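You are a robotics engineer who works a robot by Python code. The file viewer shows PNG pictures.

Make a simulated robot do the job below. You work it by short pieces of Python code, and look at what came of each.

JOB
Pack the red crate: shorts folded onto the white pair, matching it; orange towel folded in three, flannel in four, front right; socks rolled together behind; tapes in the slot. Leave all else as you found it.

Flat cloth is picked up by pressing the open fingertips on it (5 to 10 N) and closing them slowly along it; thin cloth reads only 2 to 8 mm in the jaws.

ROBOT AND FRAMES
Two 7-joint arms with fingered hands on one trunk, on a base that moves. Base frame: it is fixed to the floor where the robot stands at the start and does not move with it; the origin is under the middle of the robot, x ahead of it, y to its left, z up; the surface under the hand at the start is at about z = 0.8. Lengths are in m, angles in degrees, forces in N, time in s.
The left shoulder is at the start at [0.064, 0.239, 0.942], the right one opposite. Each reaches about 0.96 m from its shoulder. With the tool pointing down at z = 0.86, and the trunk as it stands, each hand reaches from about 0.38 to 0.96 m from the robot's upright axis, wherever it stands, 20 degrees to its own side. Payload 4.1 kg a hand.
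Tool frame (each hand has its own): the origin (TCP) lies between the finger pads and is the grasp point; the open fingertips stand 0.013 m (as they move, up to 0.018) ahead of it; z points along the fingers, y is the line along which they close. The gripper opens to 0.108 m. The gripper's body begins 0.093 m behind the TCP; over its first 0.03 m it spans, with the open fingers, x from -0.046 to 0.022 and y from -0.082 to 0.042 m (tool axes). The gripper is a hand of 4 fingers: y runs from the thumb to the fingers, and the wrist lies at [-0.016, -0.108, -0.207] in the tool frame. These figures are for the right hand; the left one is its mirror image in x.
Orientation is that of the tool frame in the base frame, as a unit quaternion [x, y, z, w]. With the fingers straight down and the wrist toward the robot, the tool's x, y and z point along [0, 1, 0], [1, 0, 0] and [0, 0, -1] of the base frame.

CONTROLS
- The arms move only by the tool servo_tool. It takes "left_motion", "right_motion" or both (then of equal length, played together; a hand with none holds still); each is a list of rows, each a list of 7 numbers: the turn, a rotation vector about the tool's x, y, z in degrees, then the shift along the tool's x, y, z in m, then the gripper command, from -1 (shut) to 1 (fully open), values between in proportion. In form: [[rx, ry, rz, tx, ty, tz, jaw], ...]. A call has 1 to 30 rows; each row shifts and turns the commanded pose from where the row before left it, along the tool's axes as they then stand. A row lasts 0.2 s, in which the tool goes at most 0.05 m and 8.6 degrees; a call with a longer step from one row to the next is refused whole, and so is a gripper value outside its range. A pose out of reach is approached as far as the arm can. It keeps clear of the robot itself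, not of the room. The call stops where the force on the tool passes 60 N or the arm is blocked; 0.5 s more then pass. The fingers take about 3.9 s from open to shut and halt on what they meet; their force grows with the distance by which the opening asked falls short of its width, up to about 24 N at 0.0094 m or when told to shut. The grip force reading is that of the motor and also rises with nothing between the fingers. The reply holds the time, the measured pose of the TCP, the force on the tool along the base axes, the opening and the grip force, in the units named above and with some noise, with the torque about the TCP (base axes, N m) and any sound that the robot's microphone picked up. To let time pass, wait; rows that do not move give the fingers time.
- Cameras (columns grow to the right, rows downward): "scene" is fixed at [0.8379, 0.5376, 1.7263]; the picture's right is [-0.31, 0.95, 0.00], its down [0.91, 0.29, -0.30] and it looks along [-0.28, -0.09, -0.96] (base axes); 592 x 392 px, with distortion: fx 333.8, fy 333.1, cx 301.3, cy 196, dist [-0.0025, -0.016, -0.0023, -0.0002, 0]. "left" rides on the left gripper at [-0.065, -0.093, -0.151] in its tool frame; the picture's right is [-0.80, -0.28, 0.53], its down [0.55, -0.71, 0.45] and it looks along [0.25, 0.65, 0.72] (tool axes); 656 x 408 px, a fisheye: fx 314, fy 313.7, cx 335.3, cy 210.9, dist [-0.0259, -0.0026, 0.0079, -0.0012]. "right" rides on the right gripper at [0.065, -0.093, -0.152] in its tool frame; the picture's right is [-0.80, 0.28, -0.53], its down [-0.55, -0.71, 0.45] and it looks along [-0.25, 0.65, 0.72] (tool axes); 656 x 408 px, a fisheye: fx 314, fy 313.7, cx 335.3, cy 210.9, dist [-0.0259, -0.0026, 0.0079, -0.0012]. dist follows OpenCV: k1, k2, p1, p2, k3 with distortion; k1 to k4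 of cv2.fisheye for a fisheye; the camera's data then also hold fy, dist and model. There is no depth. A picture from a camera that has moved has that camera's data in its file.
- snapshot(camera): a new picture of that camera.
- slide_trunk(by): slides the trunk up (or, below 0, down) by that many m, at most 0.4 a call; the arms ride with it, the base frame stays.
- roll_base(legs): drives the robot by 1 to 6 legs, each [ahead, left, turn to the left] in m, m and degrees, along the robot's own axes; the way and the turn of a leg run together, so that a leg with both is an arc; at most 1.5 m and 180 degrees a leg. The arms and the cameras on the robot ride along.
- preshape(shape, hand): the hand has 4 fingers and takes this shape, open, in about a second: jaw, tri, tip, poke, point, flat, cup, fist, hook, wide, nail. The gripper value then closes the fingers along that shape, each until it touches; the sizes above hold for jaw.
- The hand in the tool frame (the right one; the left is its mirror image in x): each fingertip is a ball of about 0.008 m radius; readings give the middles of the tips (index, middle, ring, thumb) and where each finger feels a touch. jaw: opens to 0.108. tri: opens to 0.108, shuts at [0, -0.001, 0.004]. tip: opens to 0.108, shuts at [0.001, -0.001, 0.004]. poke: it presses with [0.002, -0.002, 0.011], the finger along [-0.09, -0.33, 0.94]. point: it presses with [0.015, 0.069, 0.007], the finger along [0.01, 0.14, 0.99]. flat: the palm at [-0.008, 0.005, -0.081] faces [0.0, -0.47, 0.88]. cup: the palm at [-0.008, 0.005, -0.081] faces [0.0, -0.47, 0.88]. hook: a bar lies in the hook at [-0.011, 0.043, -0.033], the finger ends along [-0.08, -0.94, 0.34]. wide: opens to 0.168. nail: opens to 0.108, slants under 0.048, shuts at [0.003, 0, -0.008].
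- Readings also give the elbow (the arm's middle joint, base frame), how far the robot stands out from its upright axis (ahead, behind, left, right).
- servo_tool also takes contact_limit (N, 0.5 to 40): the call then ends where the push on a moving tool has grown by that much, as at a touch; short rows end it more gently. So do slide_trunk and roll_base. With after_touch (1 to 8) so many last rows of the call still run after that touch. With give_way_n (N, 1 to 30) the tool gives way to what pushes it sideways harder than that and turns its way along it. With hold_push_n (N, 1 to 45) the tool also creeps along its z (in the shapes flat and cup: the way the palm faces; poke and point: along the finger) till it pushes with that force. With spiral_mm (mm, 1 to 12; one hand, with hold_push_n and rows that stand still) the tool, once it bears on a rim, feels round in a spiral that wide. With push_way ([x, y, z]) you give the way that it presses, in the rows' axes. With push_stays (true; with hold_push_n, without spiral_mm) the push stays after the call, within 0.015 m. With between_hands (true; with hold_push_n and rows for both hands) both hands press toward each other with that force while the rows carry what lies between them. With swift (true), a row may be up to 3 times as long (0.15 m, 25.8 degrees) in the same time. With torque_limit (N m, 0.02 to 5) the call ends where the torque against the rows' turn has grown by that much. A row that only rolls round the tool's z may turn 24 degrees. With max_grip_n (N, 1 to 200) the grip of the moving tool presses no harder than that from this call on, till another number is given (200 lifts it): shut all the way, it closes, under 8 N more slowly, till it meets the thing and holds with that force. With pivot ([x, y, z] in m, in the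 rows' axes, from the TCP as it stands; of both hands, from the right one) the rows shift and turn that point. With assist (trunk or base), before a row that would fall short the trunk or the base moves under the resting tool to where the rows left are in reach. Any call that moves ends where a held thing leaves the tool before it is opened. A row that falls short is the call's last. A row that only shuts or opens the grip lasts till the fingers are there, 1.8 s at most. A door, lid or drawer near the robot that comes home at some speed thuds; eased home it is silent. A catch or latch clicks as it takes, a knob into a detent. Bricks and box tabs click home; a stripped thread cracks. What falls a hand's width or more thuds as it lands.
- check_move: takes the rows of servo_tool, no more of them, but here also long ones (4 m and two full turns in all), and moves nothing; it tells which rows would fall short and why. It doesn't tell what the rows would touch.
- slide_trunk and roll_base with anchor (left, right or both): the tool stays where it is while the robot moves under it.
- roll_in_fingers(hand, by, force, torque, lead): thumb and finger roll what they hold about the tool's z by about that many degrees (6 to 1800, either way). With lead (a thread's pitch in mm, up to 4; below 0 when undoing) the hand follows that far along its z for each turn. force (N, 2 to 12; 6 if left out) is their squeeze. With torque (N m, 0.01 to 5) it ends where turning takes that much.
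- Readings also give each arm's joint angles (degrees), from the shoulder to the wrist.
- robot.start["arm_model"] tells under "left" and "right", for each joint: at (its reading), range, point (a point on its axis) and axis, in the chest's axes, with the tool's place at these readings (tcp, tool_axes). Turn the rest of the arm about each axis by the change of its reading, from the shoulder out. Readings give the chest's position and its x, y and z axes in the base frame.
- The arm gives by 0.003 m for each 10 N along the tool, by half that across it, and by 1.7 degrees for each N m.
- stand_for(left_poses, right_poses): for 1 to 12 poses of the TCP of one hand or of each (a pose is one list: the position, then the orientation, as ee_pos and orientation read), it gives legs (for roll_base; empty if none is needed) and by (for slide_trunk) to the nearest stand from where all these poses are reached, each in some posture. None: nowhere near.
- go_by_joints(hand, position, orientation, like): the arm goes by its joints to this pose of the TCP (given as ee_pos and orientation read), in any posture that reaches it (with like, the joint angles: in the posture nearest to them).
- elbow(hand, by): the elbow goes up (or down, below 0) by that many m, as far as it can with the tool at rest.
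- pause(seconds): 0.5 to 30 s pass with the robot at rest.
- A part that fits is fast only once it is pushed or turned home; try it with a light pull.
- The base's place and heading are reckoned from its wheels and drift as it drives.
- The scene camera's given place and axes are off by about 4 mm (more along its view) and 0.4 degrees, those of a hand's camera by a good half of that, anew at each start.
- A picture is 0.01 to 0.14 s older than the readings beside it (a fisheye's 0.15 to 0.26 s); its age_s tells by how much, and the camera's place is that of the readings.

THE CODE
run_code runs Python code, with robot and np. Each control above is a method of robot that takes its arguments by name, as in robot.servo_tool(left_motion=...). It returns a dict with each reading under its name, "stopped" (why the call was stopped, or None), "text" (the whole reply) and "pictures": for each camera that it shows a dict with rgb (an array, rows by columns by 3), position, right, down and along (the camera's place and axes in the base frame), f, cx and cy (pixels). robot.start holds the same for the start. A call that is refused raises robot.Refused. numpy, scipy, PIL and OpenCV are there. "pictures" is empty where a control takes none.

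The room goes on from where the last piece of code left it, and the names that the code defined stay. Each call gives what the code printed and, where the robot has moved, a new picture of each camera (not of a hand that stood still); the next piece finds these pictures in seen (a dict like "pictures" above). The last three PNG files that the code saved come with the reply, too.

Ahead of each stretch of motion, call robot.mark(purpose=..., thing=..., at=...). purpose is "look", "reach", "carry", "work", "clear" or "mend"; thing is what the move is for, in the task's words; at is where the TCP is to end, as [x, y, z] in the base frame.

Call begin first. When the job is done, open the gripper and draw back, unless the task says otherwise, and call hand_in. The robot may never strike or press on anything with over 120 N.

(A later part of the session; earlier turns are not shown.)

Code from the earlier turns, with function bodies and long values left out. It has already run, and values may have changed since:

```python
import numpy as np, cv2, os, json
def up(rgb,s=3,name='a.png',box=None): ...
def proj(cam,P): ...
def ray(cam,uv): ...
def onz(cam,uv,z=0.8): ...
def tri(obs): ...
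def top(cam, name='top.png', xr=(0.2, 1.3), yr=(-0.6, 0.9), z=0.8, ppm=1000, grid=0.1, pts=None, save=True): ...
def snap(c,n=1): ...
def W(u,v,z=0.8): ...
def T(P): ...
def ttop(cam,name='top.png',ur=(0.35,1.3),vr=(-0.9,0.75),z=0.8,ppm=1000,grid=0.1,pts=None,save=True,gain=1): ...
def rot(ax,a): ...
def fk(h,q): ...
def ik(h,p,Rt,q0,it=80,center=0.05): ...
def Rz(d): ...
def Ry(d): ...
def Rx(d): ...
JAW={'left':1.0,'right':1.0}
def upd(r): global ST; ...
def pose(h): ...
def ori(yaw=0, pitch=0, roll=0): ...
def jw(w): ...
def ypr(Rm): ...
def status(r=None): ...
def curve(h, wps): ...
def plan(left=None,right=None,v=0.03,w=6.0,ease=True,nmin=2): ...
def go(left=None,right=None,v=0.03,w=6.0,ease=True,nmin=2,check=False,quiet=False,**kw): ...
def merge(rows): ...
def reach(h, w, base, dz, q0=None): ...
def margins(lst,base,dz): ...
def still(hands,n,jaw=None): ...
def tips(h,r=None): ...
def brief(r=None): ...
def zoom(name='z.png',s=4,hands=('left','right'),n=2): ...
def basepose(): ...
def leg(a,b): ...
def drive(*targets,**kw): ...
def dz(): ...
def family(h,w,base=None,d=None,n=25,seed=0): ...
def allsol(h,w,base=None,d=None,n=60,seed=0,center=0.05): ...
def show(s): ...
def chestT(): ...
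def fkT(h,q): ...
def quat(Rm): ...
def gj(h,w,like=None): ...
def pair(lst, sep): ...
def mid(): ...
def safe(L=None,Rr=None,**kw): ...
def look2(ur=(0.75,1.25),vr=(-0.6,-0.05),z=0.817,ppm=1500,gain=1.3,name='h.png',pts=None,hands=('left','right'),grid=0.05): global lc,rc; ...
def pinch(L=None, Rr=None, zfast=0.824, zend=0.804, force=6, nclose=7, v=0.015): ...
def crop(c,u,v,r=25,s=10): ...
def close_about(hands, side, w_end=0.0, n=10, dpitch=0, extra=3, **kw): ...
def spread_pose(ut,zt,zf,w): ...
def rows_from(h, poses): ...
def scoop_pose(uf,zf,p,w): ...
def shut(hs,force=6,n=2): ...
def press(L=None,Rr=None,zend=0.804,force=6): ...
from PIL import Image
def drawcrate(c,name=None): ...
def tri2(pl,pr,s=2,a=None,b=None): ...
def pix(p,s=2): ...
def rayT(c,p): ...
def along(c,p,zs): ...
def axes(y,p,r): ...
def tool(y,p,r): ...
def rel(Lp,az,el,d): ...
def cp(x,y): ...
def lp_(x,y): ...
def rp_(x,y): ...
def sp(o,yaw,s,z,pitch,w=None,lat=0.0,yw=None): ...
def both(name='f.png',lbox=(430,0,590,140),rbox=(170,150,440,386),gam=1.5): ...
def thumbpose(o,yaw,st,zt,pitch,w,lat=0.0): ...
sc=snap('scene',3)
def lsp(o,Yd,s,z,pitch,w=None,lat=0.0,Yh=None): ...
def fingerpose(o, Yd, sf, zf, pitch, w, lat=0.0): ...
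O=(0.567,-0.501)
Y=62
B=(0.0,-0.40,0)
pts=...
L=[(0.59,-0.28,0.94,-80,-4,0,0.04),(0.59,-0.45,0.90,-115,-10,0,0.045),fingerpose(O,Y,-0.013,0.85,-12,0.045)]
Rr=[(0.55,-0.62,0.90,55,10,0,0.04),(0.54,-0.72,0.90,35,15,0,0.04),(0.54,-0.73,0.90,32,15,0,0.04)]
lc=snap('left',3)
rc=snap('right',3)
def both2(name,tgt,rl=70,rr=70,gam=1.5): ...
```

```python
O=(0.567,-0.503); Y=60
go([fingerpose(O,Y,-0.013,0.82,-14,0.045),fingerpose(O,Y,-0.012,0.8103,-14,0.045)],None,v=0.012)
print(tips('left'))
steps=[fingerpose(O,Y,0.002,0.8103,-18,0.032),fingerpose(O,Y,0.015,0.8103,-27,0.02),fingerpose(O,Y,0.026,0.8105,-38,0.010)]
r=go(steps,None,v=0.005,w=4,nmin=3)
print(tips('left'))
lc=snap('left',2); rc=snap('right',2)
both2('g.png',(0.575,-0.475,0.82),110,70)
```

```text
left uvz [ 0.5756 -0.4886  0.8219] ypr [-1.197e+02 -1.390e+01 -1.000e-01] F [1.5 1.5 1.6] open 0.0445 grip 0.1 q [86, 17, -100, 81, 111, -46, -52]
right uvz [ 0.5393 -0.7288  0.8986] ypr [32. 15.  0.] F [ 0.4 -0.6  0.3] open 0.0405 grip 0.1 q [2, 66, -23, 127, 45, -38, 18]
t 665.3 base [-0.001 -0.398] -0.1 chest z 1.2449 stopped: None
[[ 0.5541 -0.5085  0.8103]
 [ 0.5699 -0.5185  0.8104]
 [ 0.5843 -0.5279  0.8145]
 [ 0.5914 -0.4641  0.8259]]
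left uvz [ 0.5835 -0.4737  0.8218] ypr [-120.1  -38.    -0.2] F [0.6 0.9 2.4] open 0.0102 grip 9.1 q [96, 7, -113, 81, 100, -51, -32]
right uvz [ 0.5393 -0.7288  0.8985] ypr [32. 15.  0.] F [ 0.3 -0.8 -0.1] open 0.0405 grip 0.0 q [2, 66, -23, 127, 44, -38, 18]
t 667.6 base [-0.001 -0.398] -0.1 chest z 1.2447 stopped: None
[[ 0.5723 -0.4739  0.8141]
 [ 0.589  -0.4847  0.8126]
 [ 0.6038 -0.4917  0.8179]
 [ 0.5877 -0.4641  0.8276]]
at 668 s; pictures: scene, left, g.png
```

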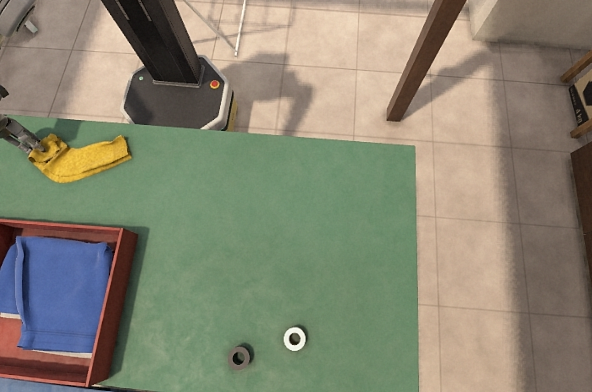

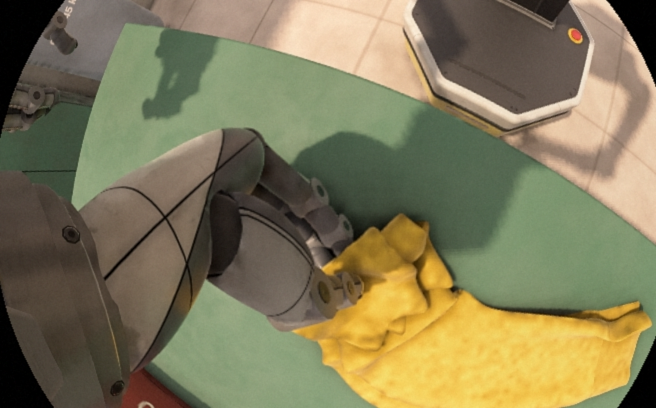

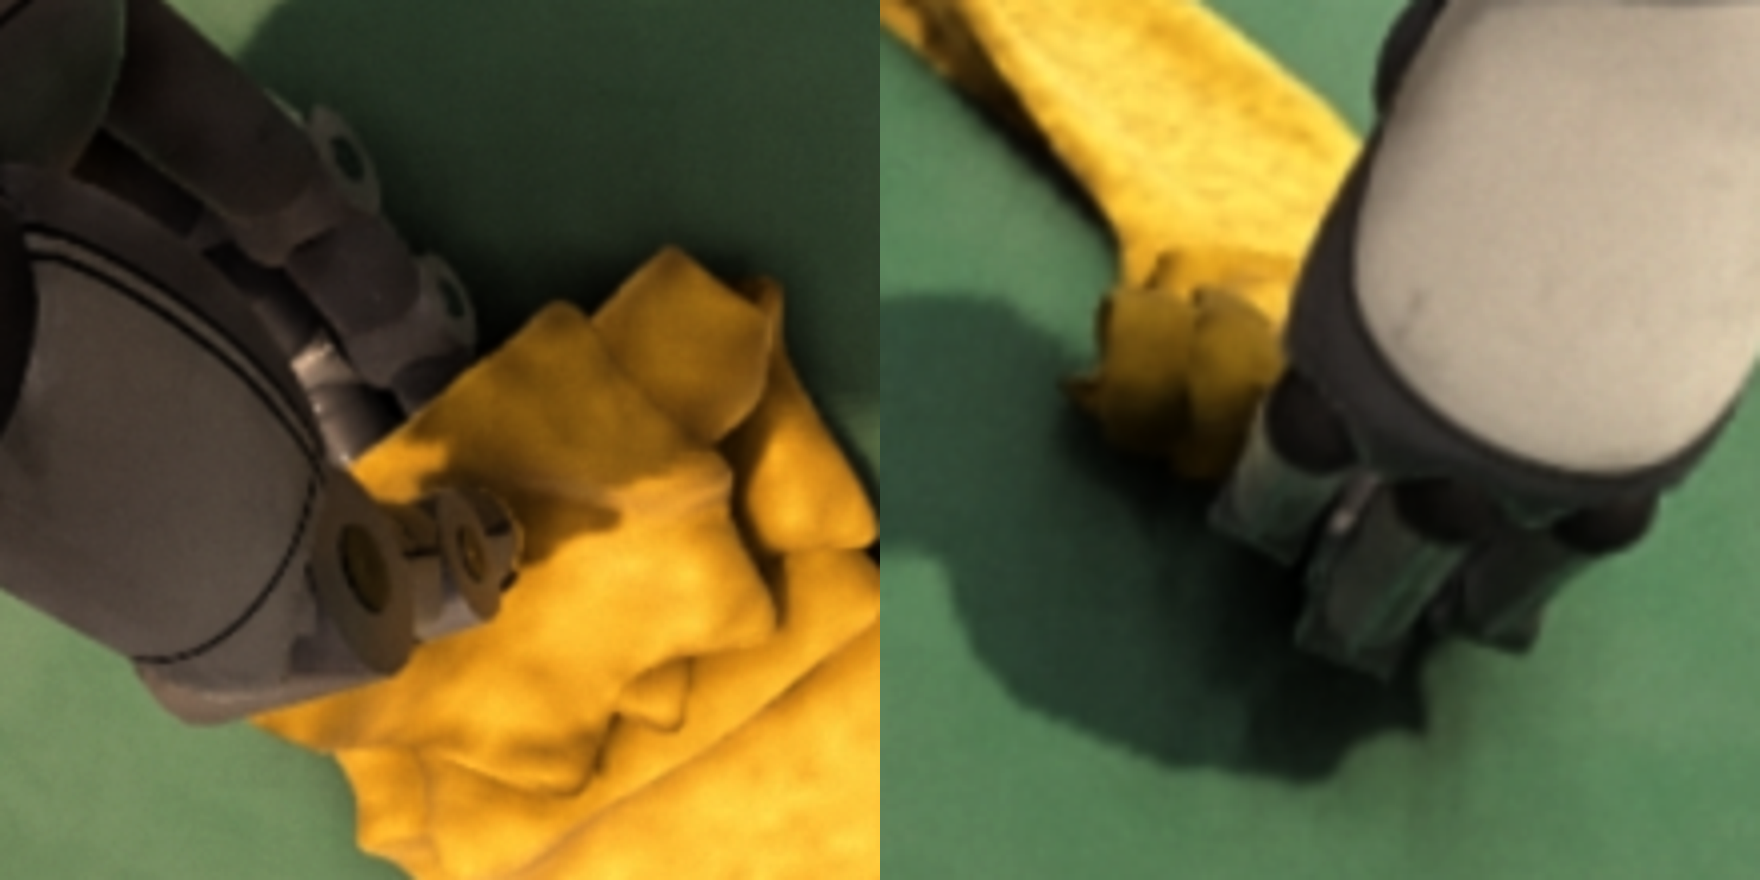

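```python
status()
import inspect
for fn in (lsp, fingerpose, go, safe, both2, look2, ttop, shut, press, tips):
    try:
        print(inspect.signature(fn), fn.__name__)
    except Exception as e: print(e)
look2((0.45,0.75),(-0.62,-0.15),0.81,2000,1.5,'h.png',('left','right'),0.05) if False else None
s1=robot.snapshot(camera='scene'); s2=robot.snapshot(camera='left'); s3=robot.snapshot(camera='right')
print(s1.keys())
```

```text
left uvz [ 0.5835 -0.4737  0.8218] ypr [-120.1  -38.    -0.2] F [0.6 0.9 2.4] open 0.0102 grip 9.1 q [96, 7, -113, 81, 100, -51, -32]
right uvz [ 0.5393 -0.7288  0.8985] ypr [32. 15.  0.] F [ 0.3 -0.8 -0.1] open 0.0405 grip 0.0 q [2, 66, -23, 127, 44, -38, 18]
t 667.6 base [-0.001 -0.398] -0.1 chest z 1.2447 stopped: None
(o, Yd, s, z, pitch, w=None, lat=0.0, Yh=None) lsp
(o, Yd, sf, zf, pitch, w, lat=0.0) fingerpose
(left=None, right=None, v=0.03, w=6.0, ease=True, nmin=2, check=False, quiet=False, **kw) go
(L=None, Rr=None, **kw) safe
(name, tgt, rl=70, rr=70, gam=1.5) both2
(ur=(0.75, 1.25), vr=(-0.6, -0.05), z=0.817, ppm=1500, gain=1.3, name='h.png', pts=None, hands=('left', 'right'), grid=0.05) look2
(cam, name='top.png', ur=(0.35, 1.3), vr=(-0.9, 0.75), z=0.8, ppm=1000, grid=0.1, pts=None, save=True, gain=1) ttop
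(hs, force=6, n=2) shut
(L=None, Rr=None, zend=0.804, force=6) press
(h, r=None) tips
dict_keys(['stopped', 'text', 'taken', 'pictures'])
at 670 s; pictures: none, as the robot has not moved
```

```python
lc=snap('left',3); rc=snap('right',3); sc=snap('scene',4)
up(lc['rgb'],2,'f.png'); up(rc['rgb'],2,'g.png')
ttop(sc,'h.png',(0.42,0.80),(-0.62,-0.10),0.81,2200,0.05)
```

```text
at 670 s; pictures: f.png, g.png, h.png
```

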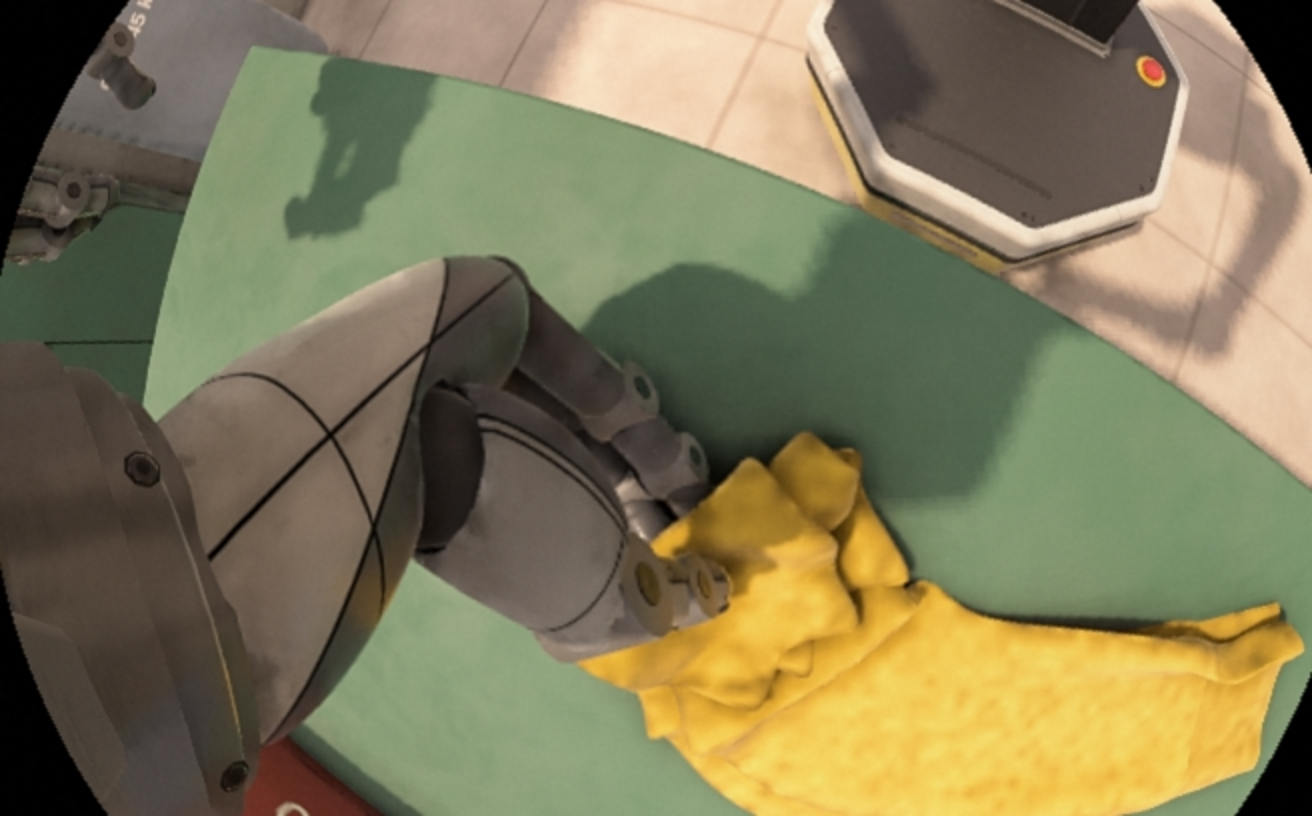

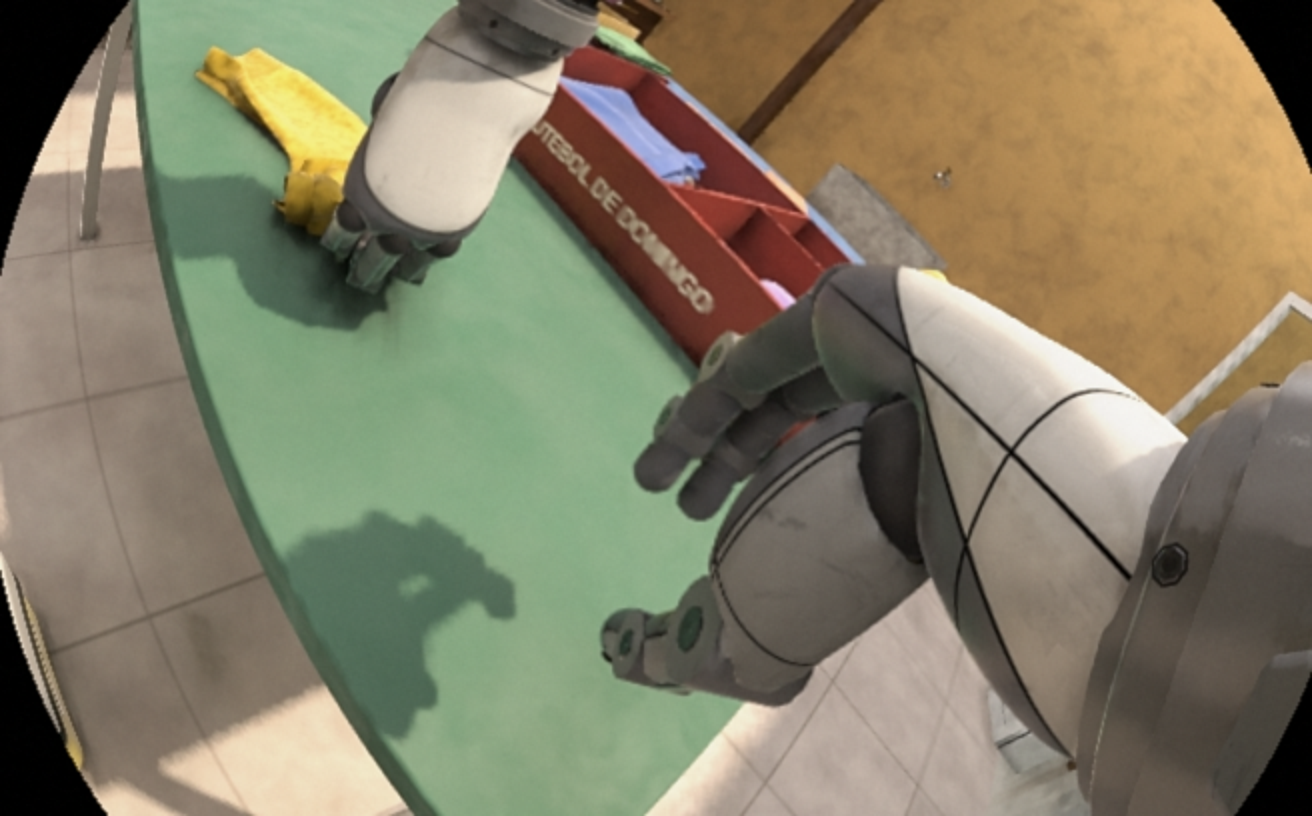

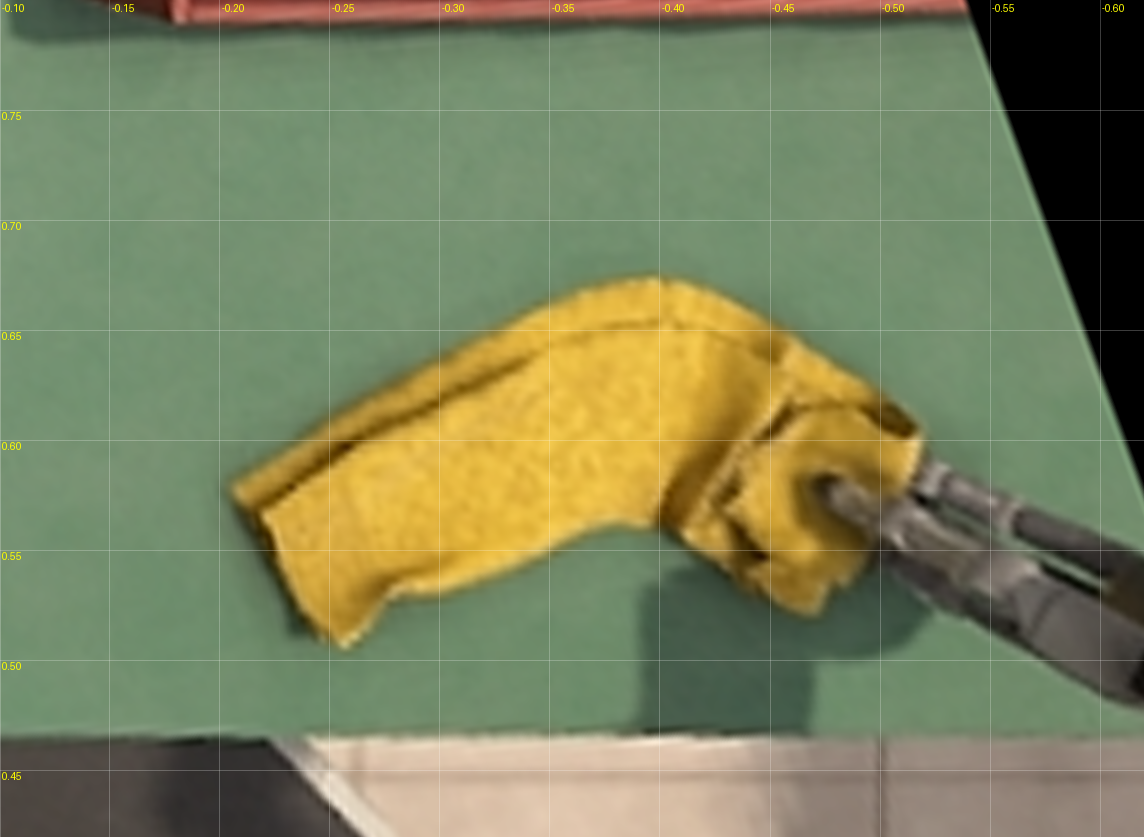

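```python
A=[(0.588,-0.462,0.848,-114,-20,0),(0.596,-0.435,0.868,-104,8,0),(0.602,-0.400,0.866,-92,34,0)]
B=[(0.602,-0.378,0.848,-82,45,0)]
c=go(A+B,None,check=True); print(c['text'][:400])
robot.mark(purpose='work',thing='socks: roll the pair over once more',at=W(0.602,-0.378,0.848).tolist())
JAW['left']=-1; r=robot.servo_tool(left_motion=[[0,0,0,0,0,0,-1]]*2); upd(r); status()
r=safe(A,None,v=0.02)
lc=snap('left',3); rc=snap('right',3); sc=snap('scene',4)
both2('f.png',(0.595,-0.42,0.84),130,70)
ttop(sc,'h.png',(0.42,0.80),(-0.62,-0.10),0.81,2200,0.05)
```

```text
every row is in reach
left fingertips at the last pose, as now bent (base frame): [[0.667, -0.245, 0.851], [0.685, -0.238, 0.852], [0.698, -0.225, 0.85], [0.669, -0.226, 0.835]]
left uvz [ 0.5835 -0.4738  0.8218] ypr [-120.2  -38.    -0.2] F [0.5 0.8 2.4] open 0.001 grip 24.4 q [96, 7, -113, 81, 100, -51, -32]
right uvz [ 0.5392 -0.729   0.8985] ypr [32. 15.  0.] F [ 0.3 -0.8  0. ] open 0.0405 grip 0.1 q [2, 66, -23, 127, 44, -38, 18]
t 671.1 base [-0.001 -0.398] -0.1 chest z 1.2447 stopped: None
left uvz [ 0.6019 -0.3997  0.8661] ypr [-92.1  34.1   0.1] F [ 2.5  0.1 -1.1] open 0.0 grip 24.0 q [54, 42, -64, 86, 138, -40, -81]
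right uvz [ 0.5393 -0.7288  0.8984] ypr [32. 15.  0.] F [-0.1 -2.2  0.7] open 0.0405 grip 0.1 q [2, 66, -23, 127, 45, -38, 18]
t 674.8 base [-0.001 -0.398] -0.1 chest z 1.2464 stopped: None
at 675 s; pictures: scene, left, f.png, h.png
```

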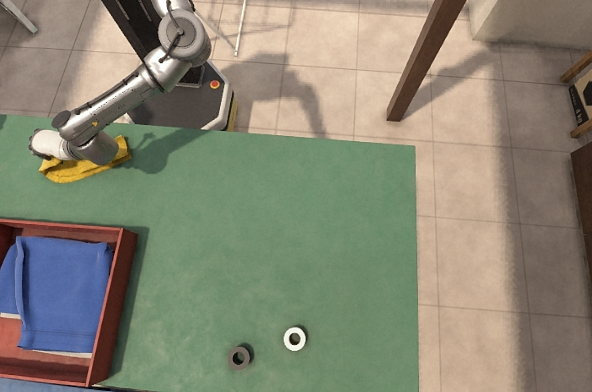

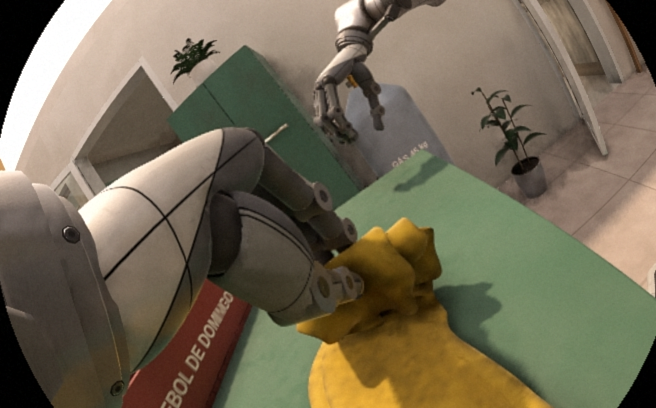

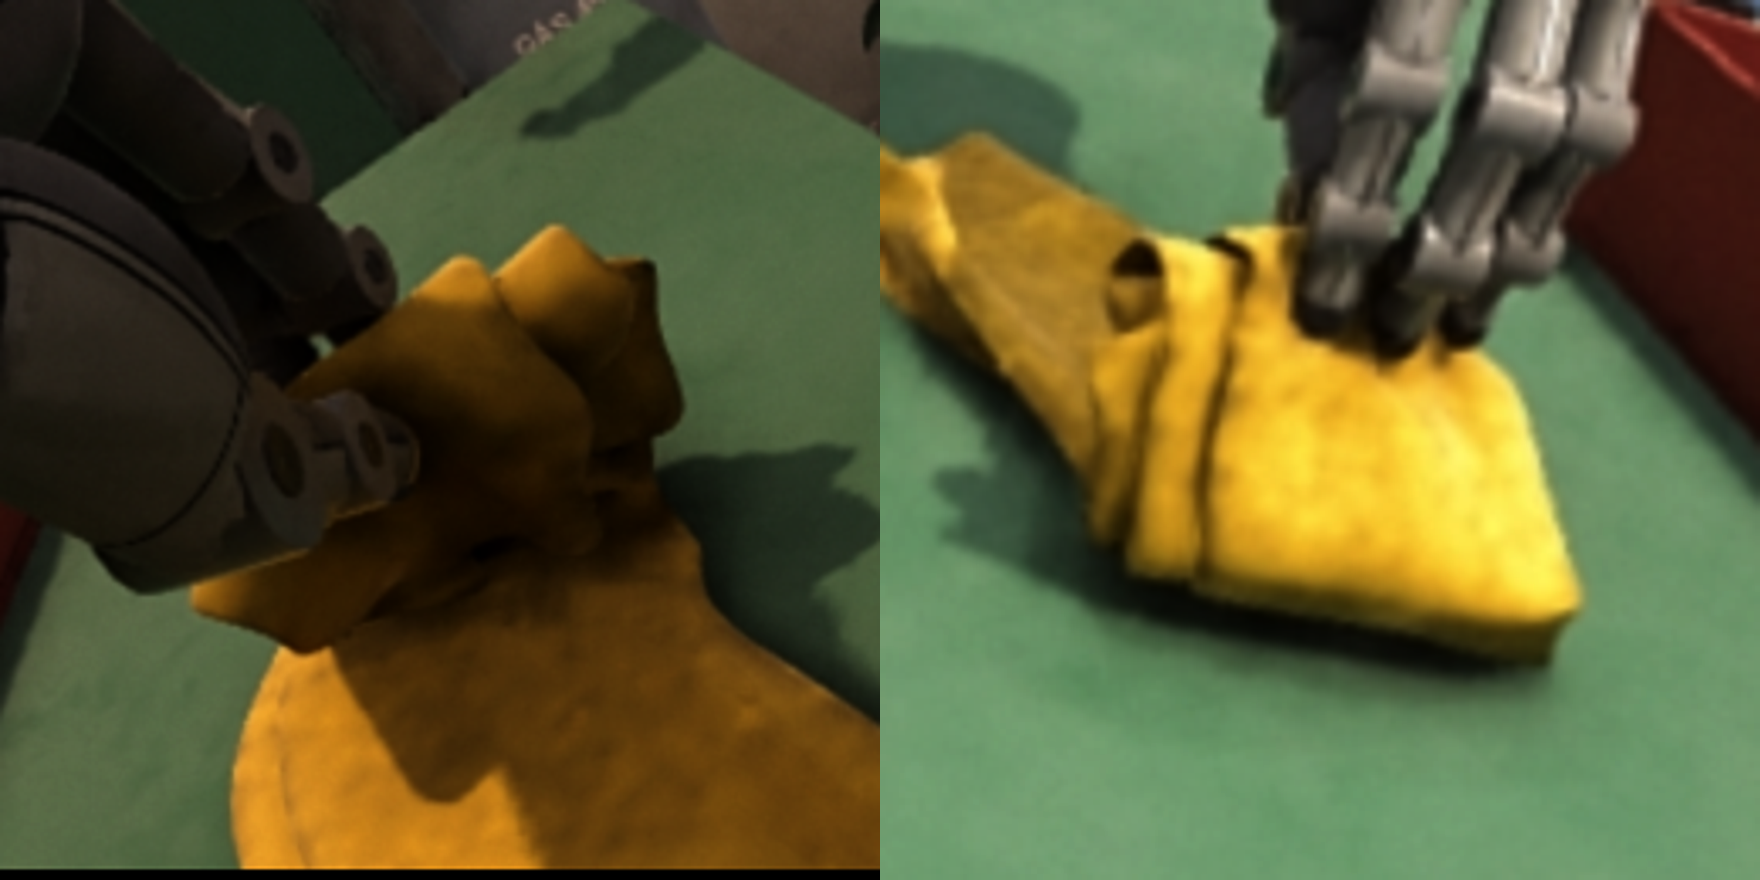

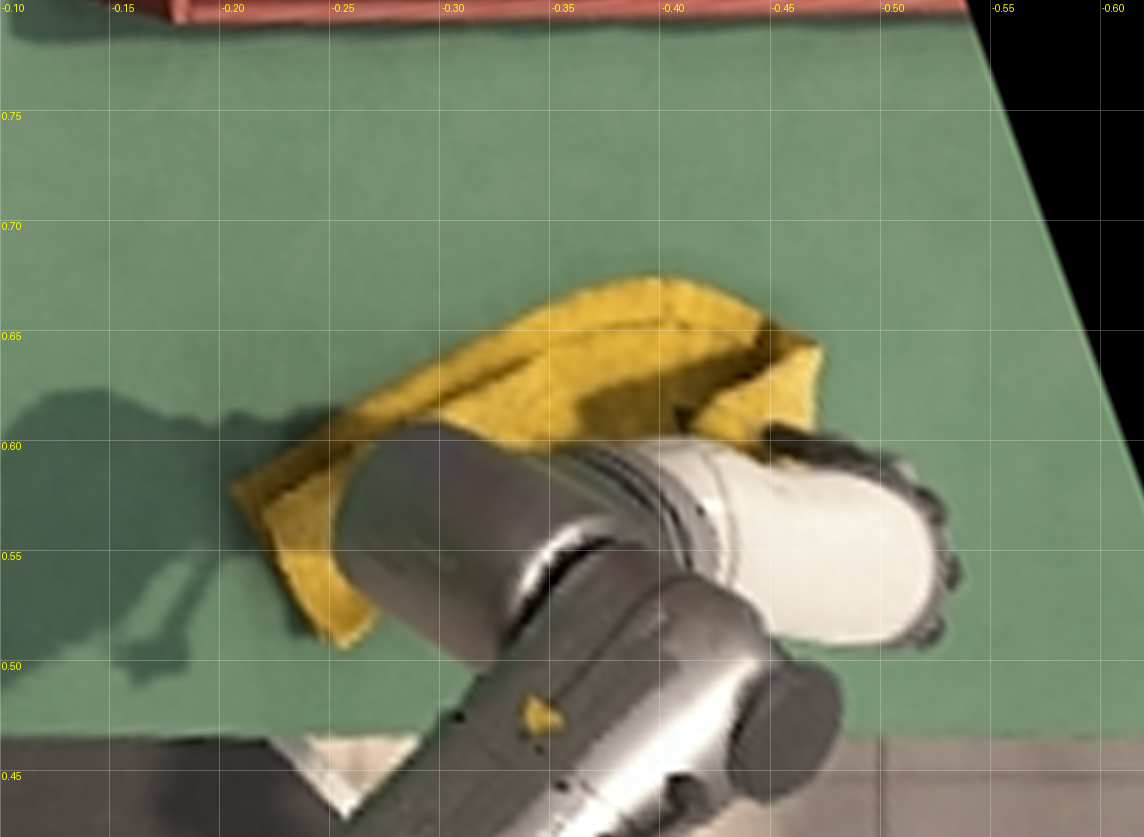

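```python
O2=(0.609,-0.396);Y2=100
Wp=[fingerpose(O2,Y2,0.0,0.842,45,0.0)[:6]]
print(Wp)
r=safe(Wp,None,v=0.02)
lc=snap('left',3); rc=snap('right',3)
both2('f.png',(0.60,-0.41,0.83),130,70)
print(tips('left'))
```

```text
[(np.float64(0.6074651524503878), np.float64(-0.38729544699599977), np.float64(0.8395251262658471), -80, 45, 0)]
left uvz [ 0.6079 -0.3868  0.8394] ypr [-79.9  44.8  -0.3] F [ 1.8  0.2 -1.9] open 0.0 grip 24.3 q [39, 39, -51, 85, 139, -36, -89]
right uvz [ 0.5394 -0.7288  0.8985] ypr [32. 15.  0.] F [-0.1 -2.3  0.4] open 0.0405 grip 0.1 q [2, 66, -23, 127, 45, -38, 18]
t 676.3 base [-0.001 -0.398] -0.1 chest z 1.2461 stopped: None
[[ 0.5987 -0.397   0.8406]
 [ 0.6198 -0.3955  0.8417]
 [ 0.6345 -0.3835  0.8394]
 [ 0.6059 -0.383   0.8307]]
at 676 s; pictures: scene, left, f.png
```

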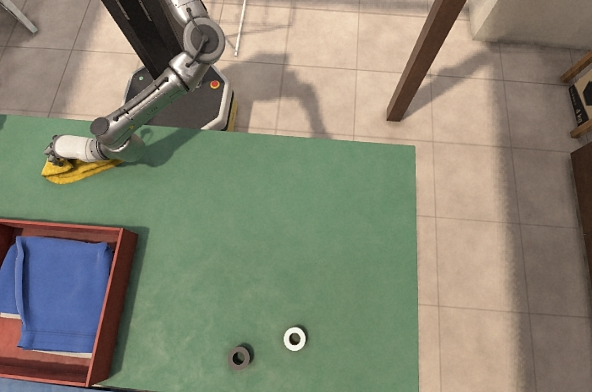

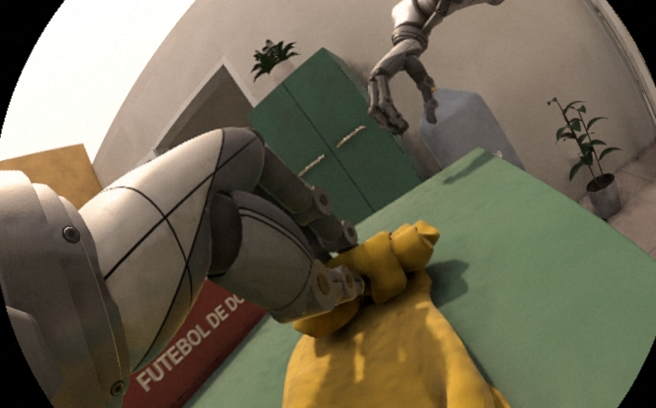

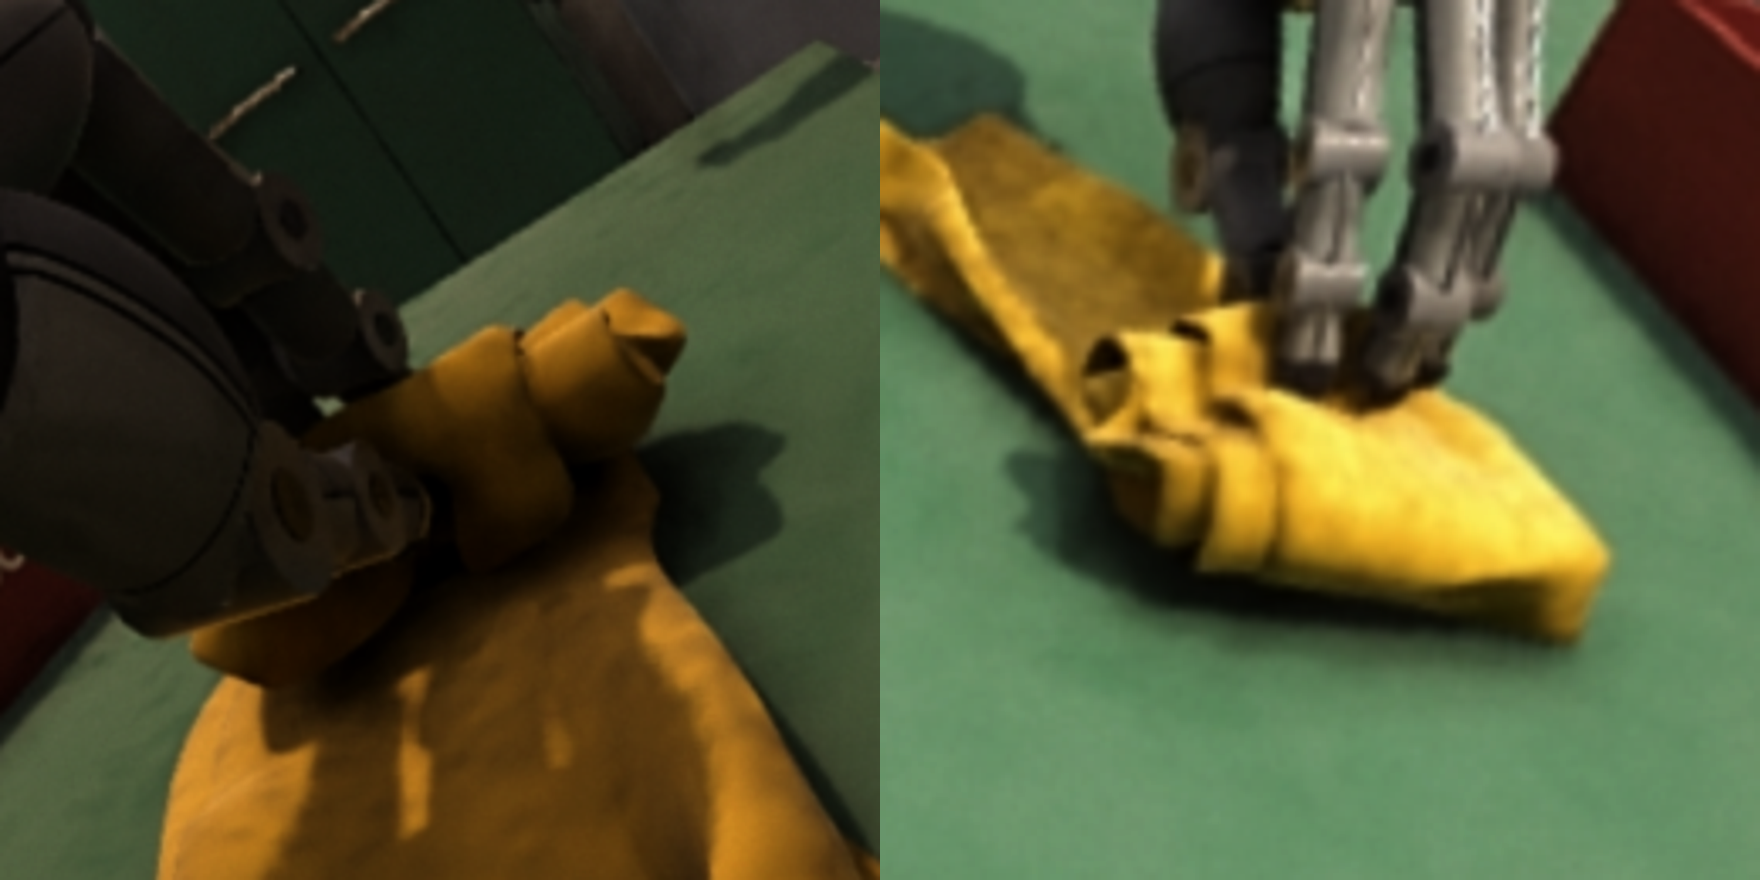

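```python
robot.mark(purpose='work',thing='socks: hold the turn down and slide the thumb out',at=W(0.602,-0.358,0.835).tolist())
Wp=[fingerpose(O2,Y2,0.0,0.840,33,0.013),fingerpose(O2,Y2,0.0,0.838,20,0.03),fingerpose(O2,Y2,0.0,0.837,11,0.06)]
print(np.round(Wp,3))
r=safe(Wp,None,v=0.012,w=4)
lc=snap('left',3); rc=snap('right',3)
both2('f.png',(0.60,-0.41,0.83),130,70)
print(tips('left'))
```

```text
[[ 6.06e-01 -3.82e-01  8.36e-01 -8.00e+01  3.30e+01  0.00e+00  1.30e-02]
 [ 6.05e-01 -3.73e-01  8.34e-01 -8.00e+01  2.00e+01  0.00e+00  3.00e-02]
 [ 6.02e-01 -3.58e-01  8.34e-01 -8.00e+01  1.10e+01  0.00e+00  6.00e-02]]
left uvz [ 0.6017 -0.36    0.8344] ypr [-79.8  11.1   0.5] F [ 0.7  1.4 -1.1] open 0.0592 grip 0.1 q [83, 44, -110, 100, 129, -6, -49]
right uvz [ 0.5393 -0.7289  0.8985] ypr [32. 15.  0.] F [-0.1 -1.5  1.7] open 0.0405 grip 0.0 q [2, 66, -23, 127, 45, -38, 18]
t 679.9 base [-0.001 -0.398] -0.1 chest z 1.2467 stopped: None
[[ 0.5991 -0.3973  0.8375]
 [ 0.6174 -0.3948  0.8381]
 [ 0.6353 -0.3923  0.8414]
 [ 0.5992 -0.3235  0.8244]]
at 680 s; pictures: scene, left, f.png
```

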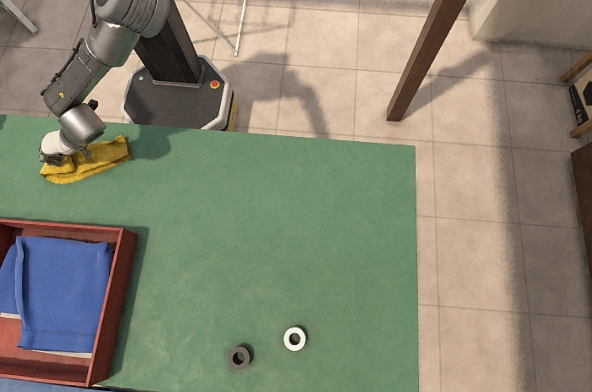

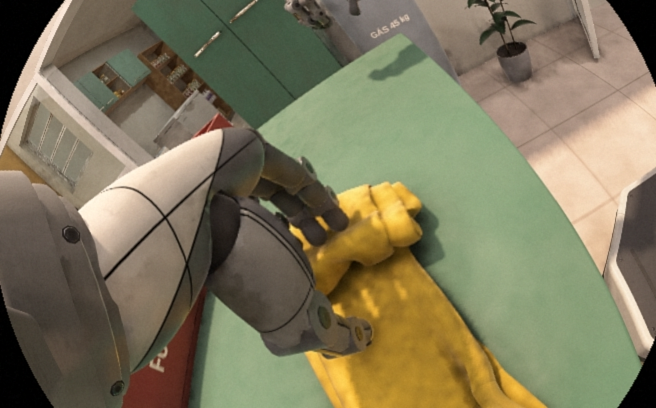

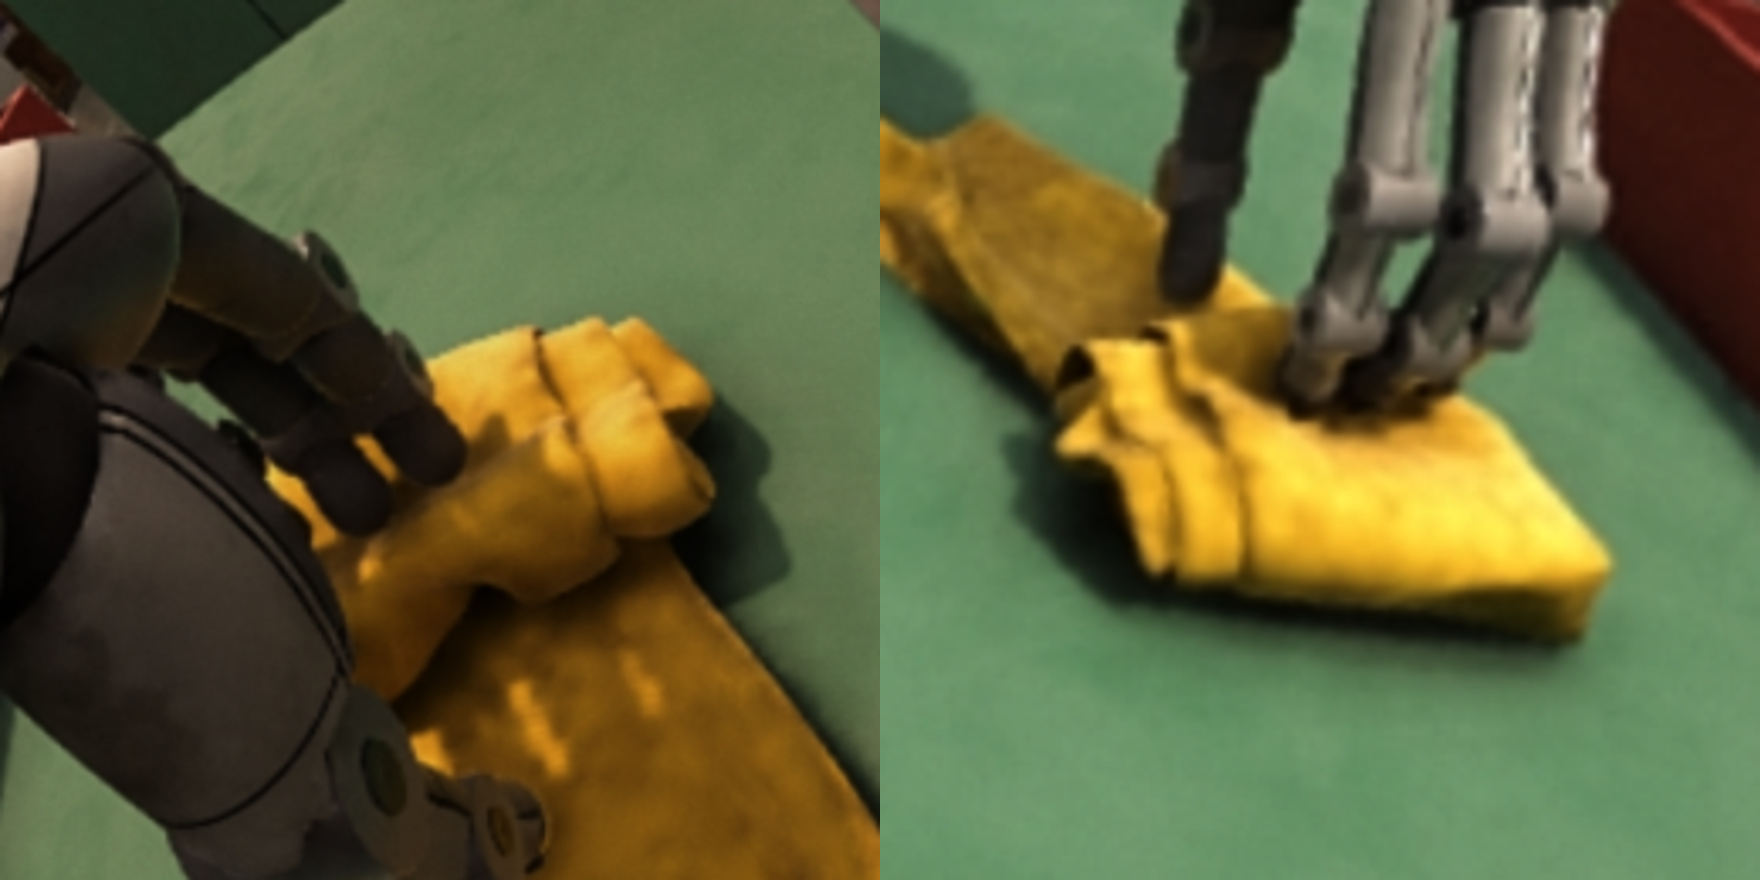

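```python
def cropq(c,tgt): return np.array(proj(c,W(*tgt))).ravel().astype(int)
def fromcrop(side,px,tgt,rl=130,rr=70):
    c,r_=(lc,rl) if side=='l' else (rc,rr)
    q=cropq(c,tgt); x=px[0]-(880 if side=='r' else 0)
    return (q[0]-r_+x*2*r_/880-0.5,q[1]-r_+px[1]*2*r_/880-0.5)
tg=(0.60,-0.41,0.83)
for nm,p in (('rear near',(1165,575)),('rear mid',(1250,585)),('rear far',(1585,640)),('rear far top',(1610,565))):
    print(nm); print(along(rc,fromcrop('r',p,tg),[0.803,0.81,0.82]))
sc=snap('scene',4)
ttop(sc,'h.png',(0.42,0.80),(-0.62,-0.10),0.82,2200,0.05)
ttop(lc,'g.png',(0.48,0.72),(-0.52,-0.25),0.82,3500,0.02)
```

```text
rear near
[[0.568, -0.421, 0.803], [0.563, -0.431, 0.81], [0.555, -0.446, 0.82]]
rear mid
[[0.588, -0.424, 0.803], [0.581, -0.435, 0.81], [0.572, -0.449, 0.82]]
rear far
[[0.669, -0.441, 0.803], [0.66, -0.451, 0.81], [0.648, -0.465, 0.82]]
rear far top
[[0.694, -0.409, 0.803], [0.684, -0.42, 0.81], [0.671, -0.435, 0.82]]
at 680 s; pictures: h.png, g.png
```

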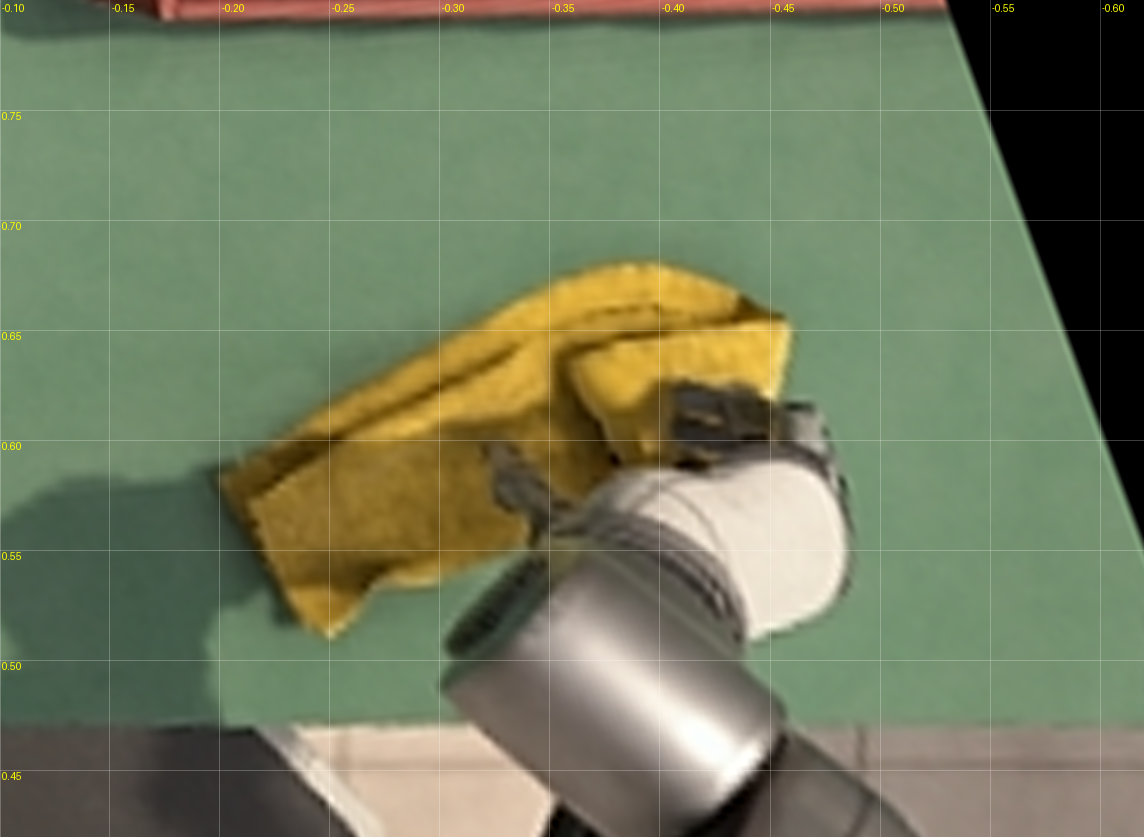

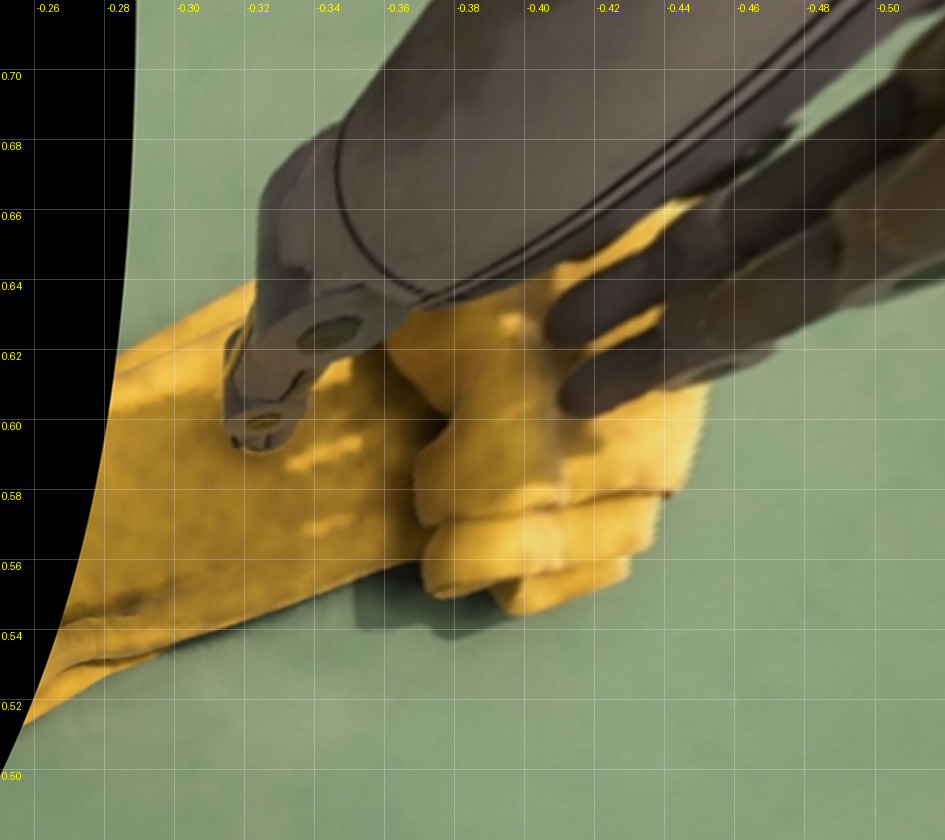

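```python
O3=(0.603,-0.440);Y3=86
robot.mark(purpose='reach',thing='socks: spine of the roll',at=W(*fingerpose(O3,Y3,-0.024,0.8105,-19,0.052)[:3]).tolist())
Wp=[(0.603,-0.366,0.856,-84,2,0,0.06),(0.603,-0.405,0.860,-90,-12,0,0.056),fingerpose(O3,Y3,-0.026,0.836,-18,0.053),fingerpose(O3,Y3,-0.024,0.8105,-19,0.052)]
print(np.round(Wp,3))
r=safe(Wp,None,v=0.02)
lc=snap('left',3); rc=snap('right',3)
both2('f.png',(0.60,-0.41,0.83),130,70)
print(tips('left'))
```

```text
[[ 6.03e-01 -3.66e-01  8.56e-01 -8.40e+01  2.00e+00  0.00e+00  6.00e-02]
 [ 6.03e-01 -4.05e-01  8.60e-01 -9.00e+01 -1.20e+01  0.00e+00  5.60e-02]
 [ 6.03e-01 -4.35e-01  8.51e-01 -9.40e+01 -1.80e+01  0.00e+00  5.30e-02]
 [ 6.03e-01 -4.33e-01  8.26e-01 -9.40e+01 -1.90e+01  0.00e+00  5.20e-02]]
left uvz [ 0.6032 -0.4327  0.8259] ypr [-94.2 -19.   -0.2] F [1.7 0.3 0.8] open 0.052 grip 0.0 q [100, 16, -124, 84, 126, -25, -32]
right uvz [ 0.5393 -0.7289  0.8985] ypr [32. 15.  0.] F [-1.  -0.4  2.5] open 0.0405 grip 0.0 q [2, 66, -23, 127, 44, -38, 18]
t 683.0 base [-0.001 -0.398] -0.1 chest z 1.2471 stopped: None
[[ 0.5925 -0.4628  0.8107]
 [ 0.6096 -0.4639  0.8115]
 [ 0.6275 -0.4675  0.8142]
 [ 0.6097 -0.4005  0.8341]]
at 683 s; pictures: scene, left, f.png
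```

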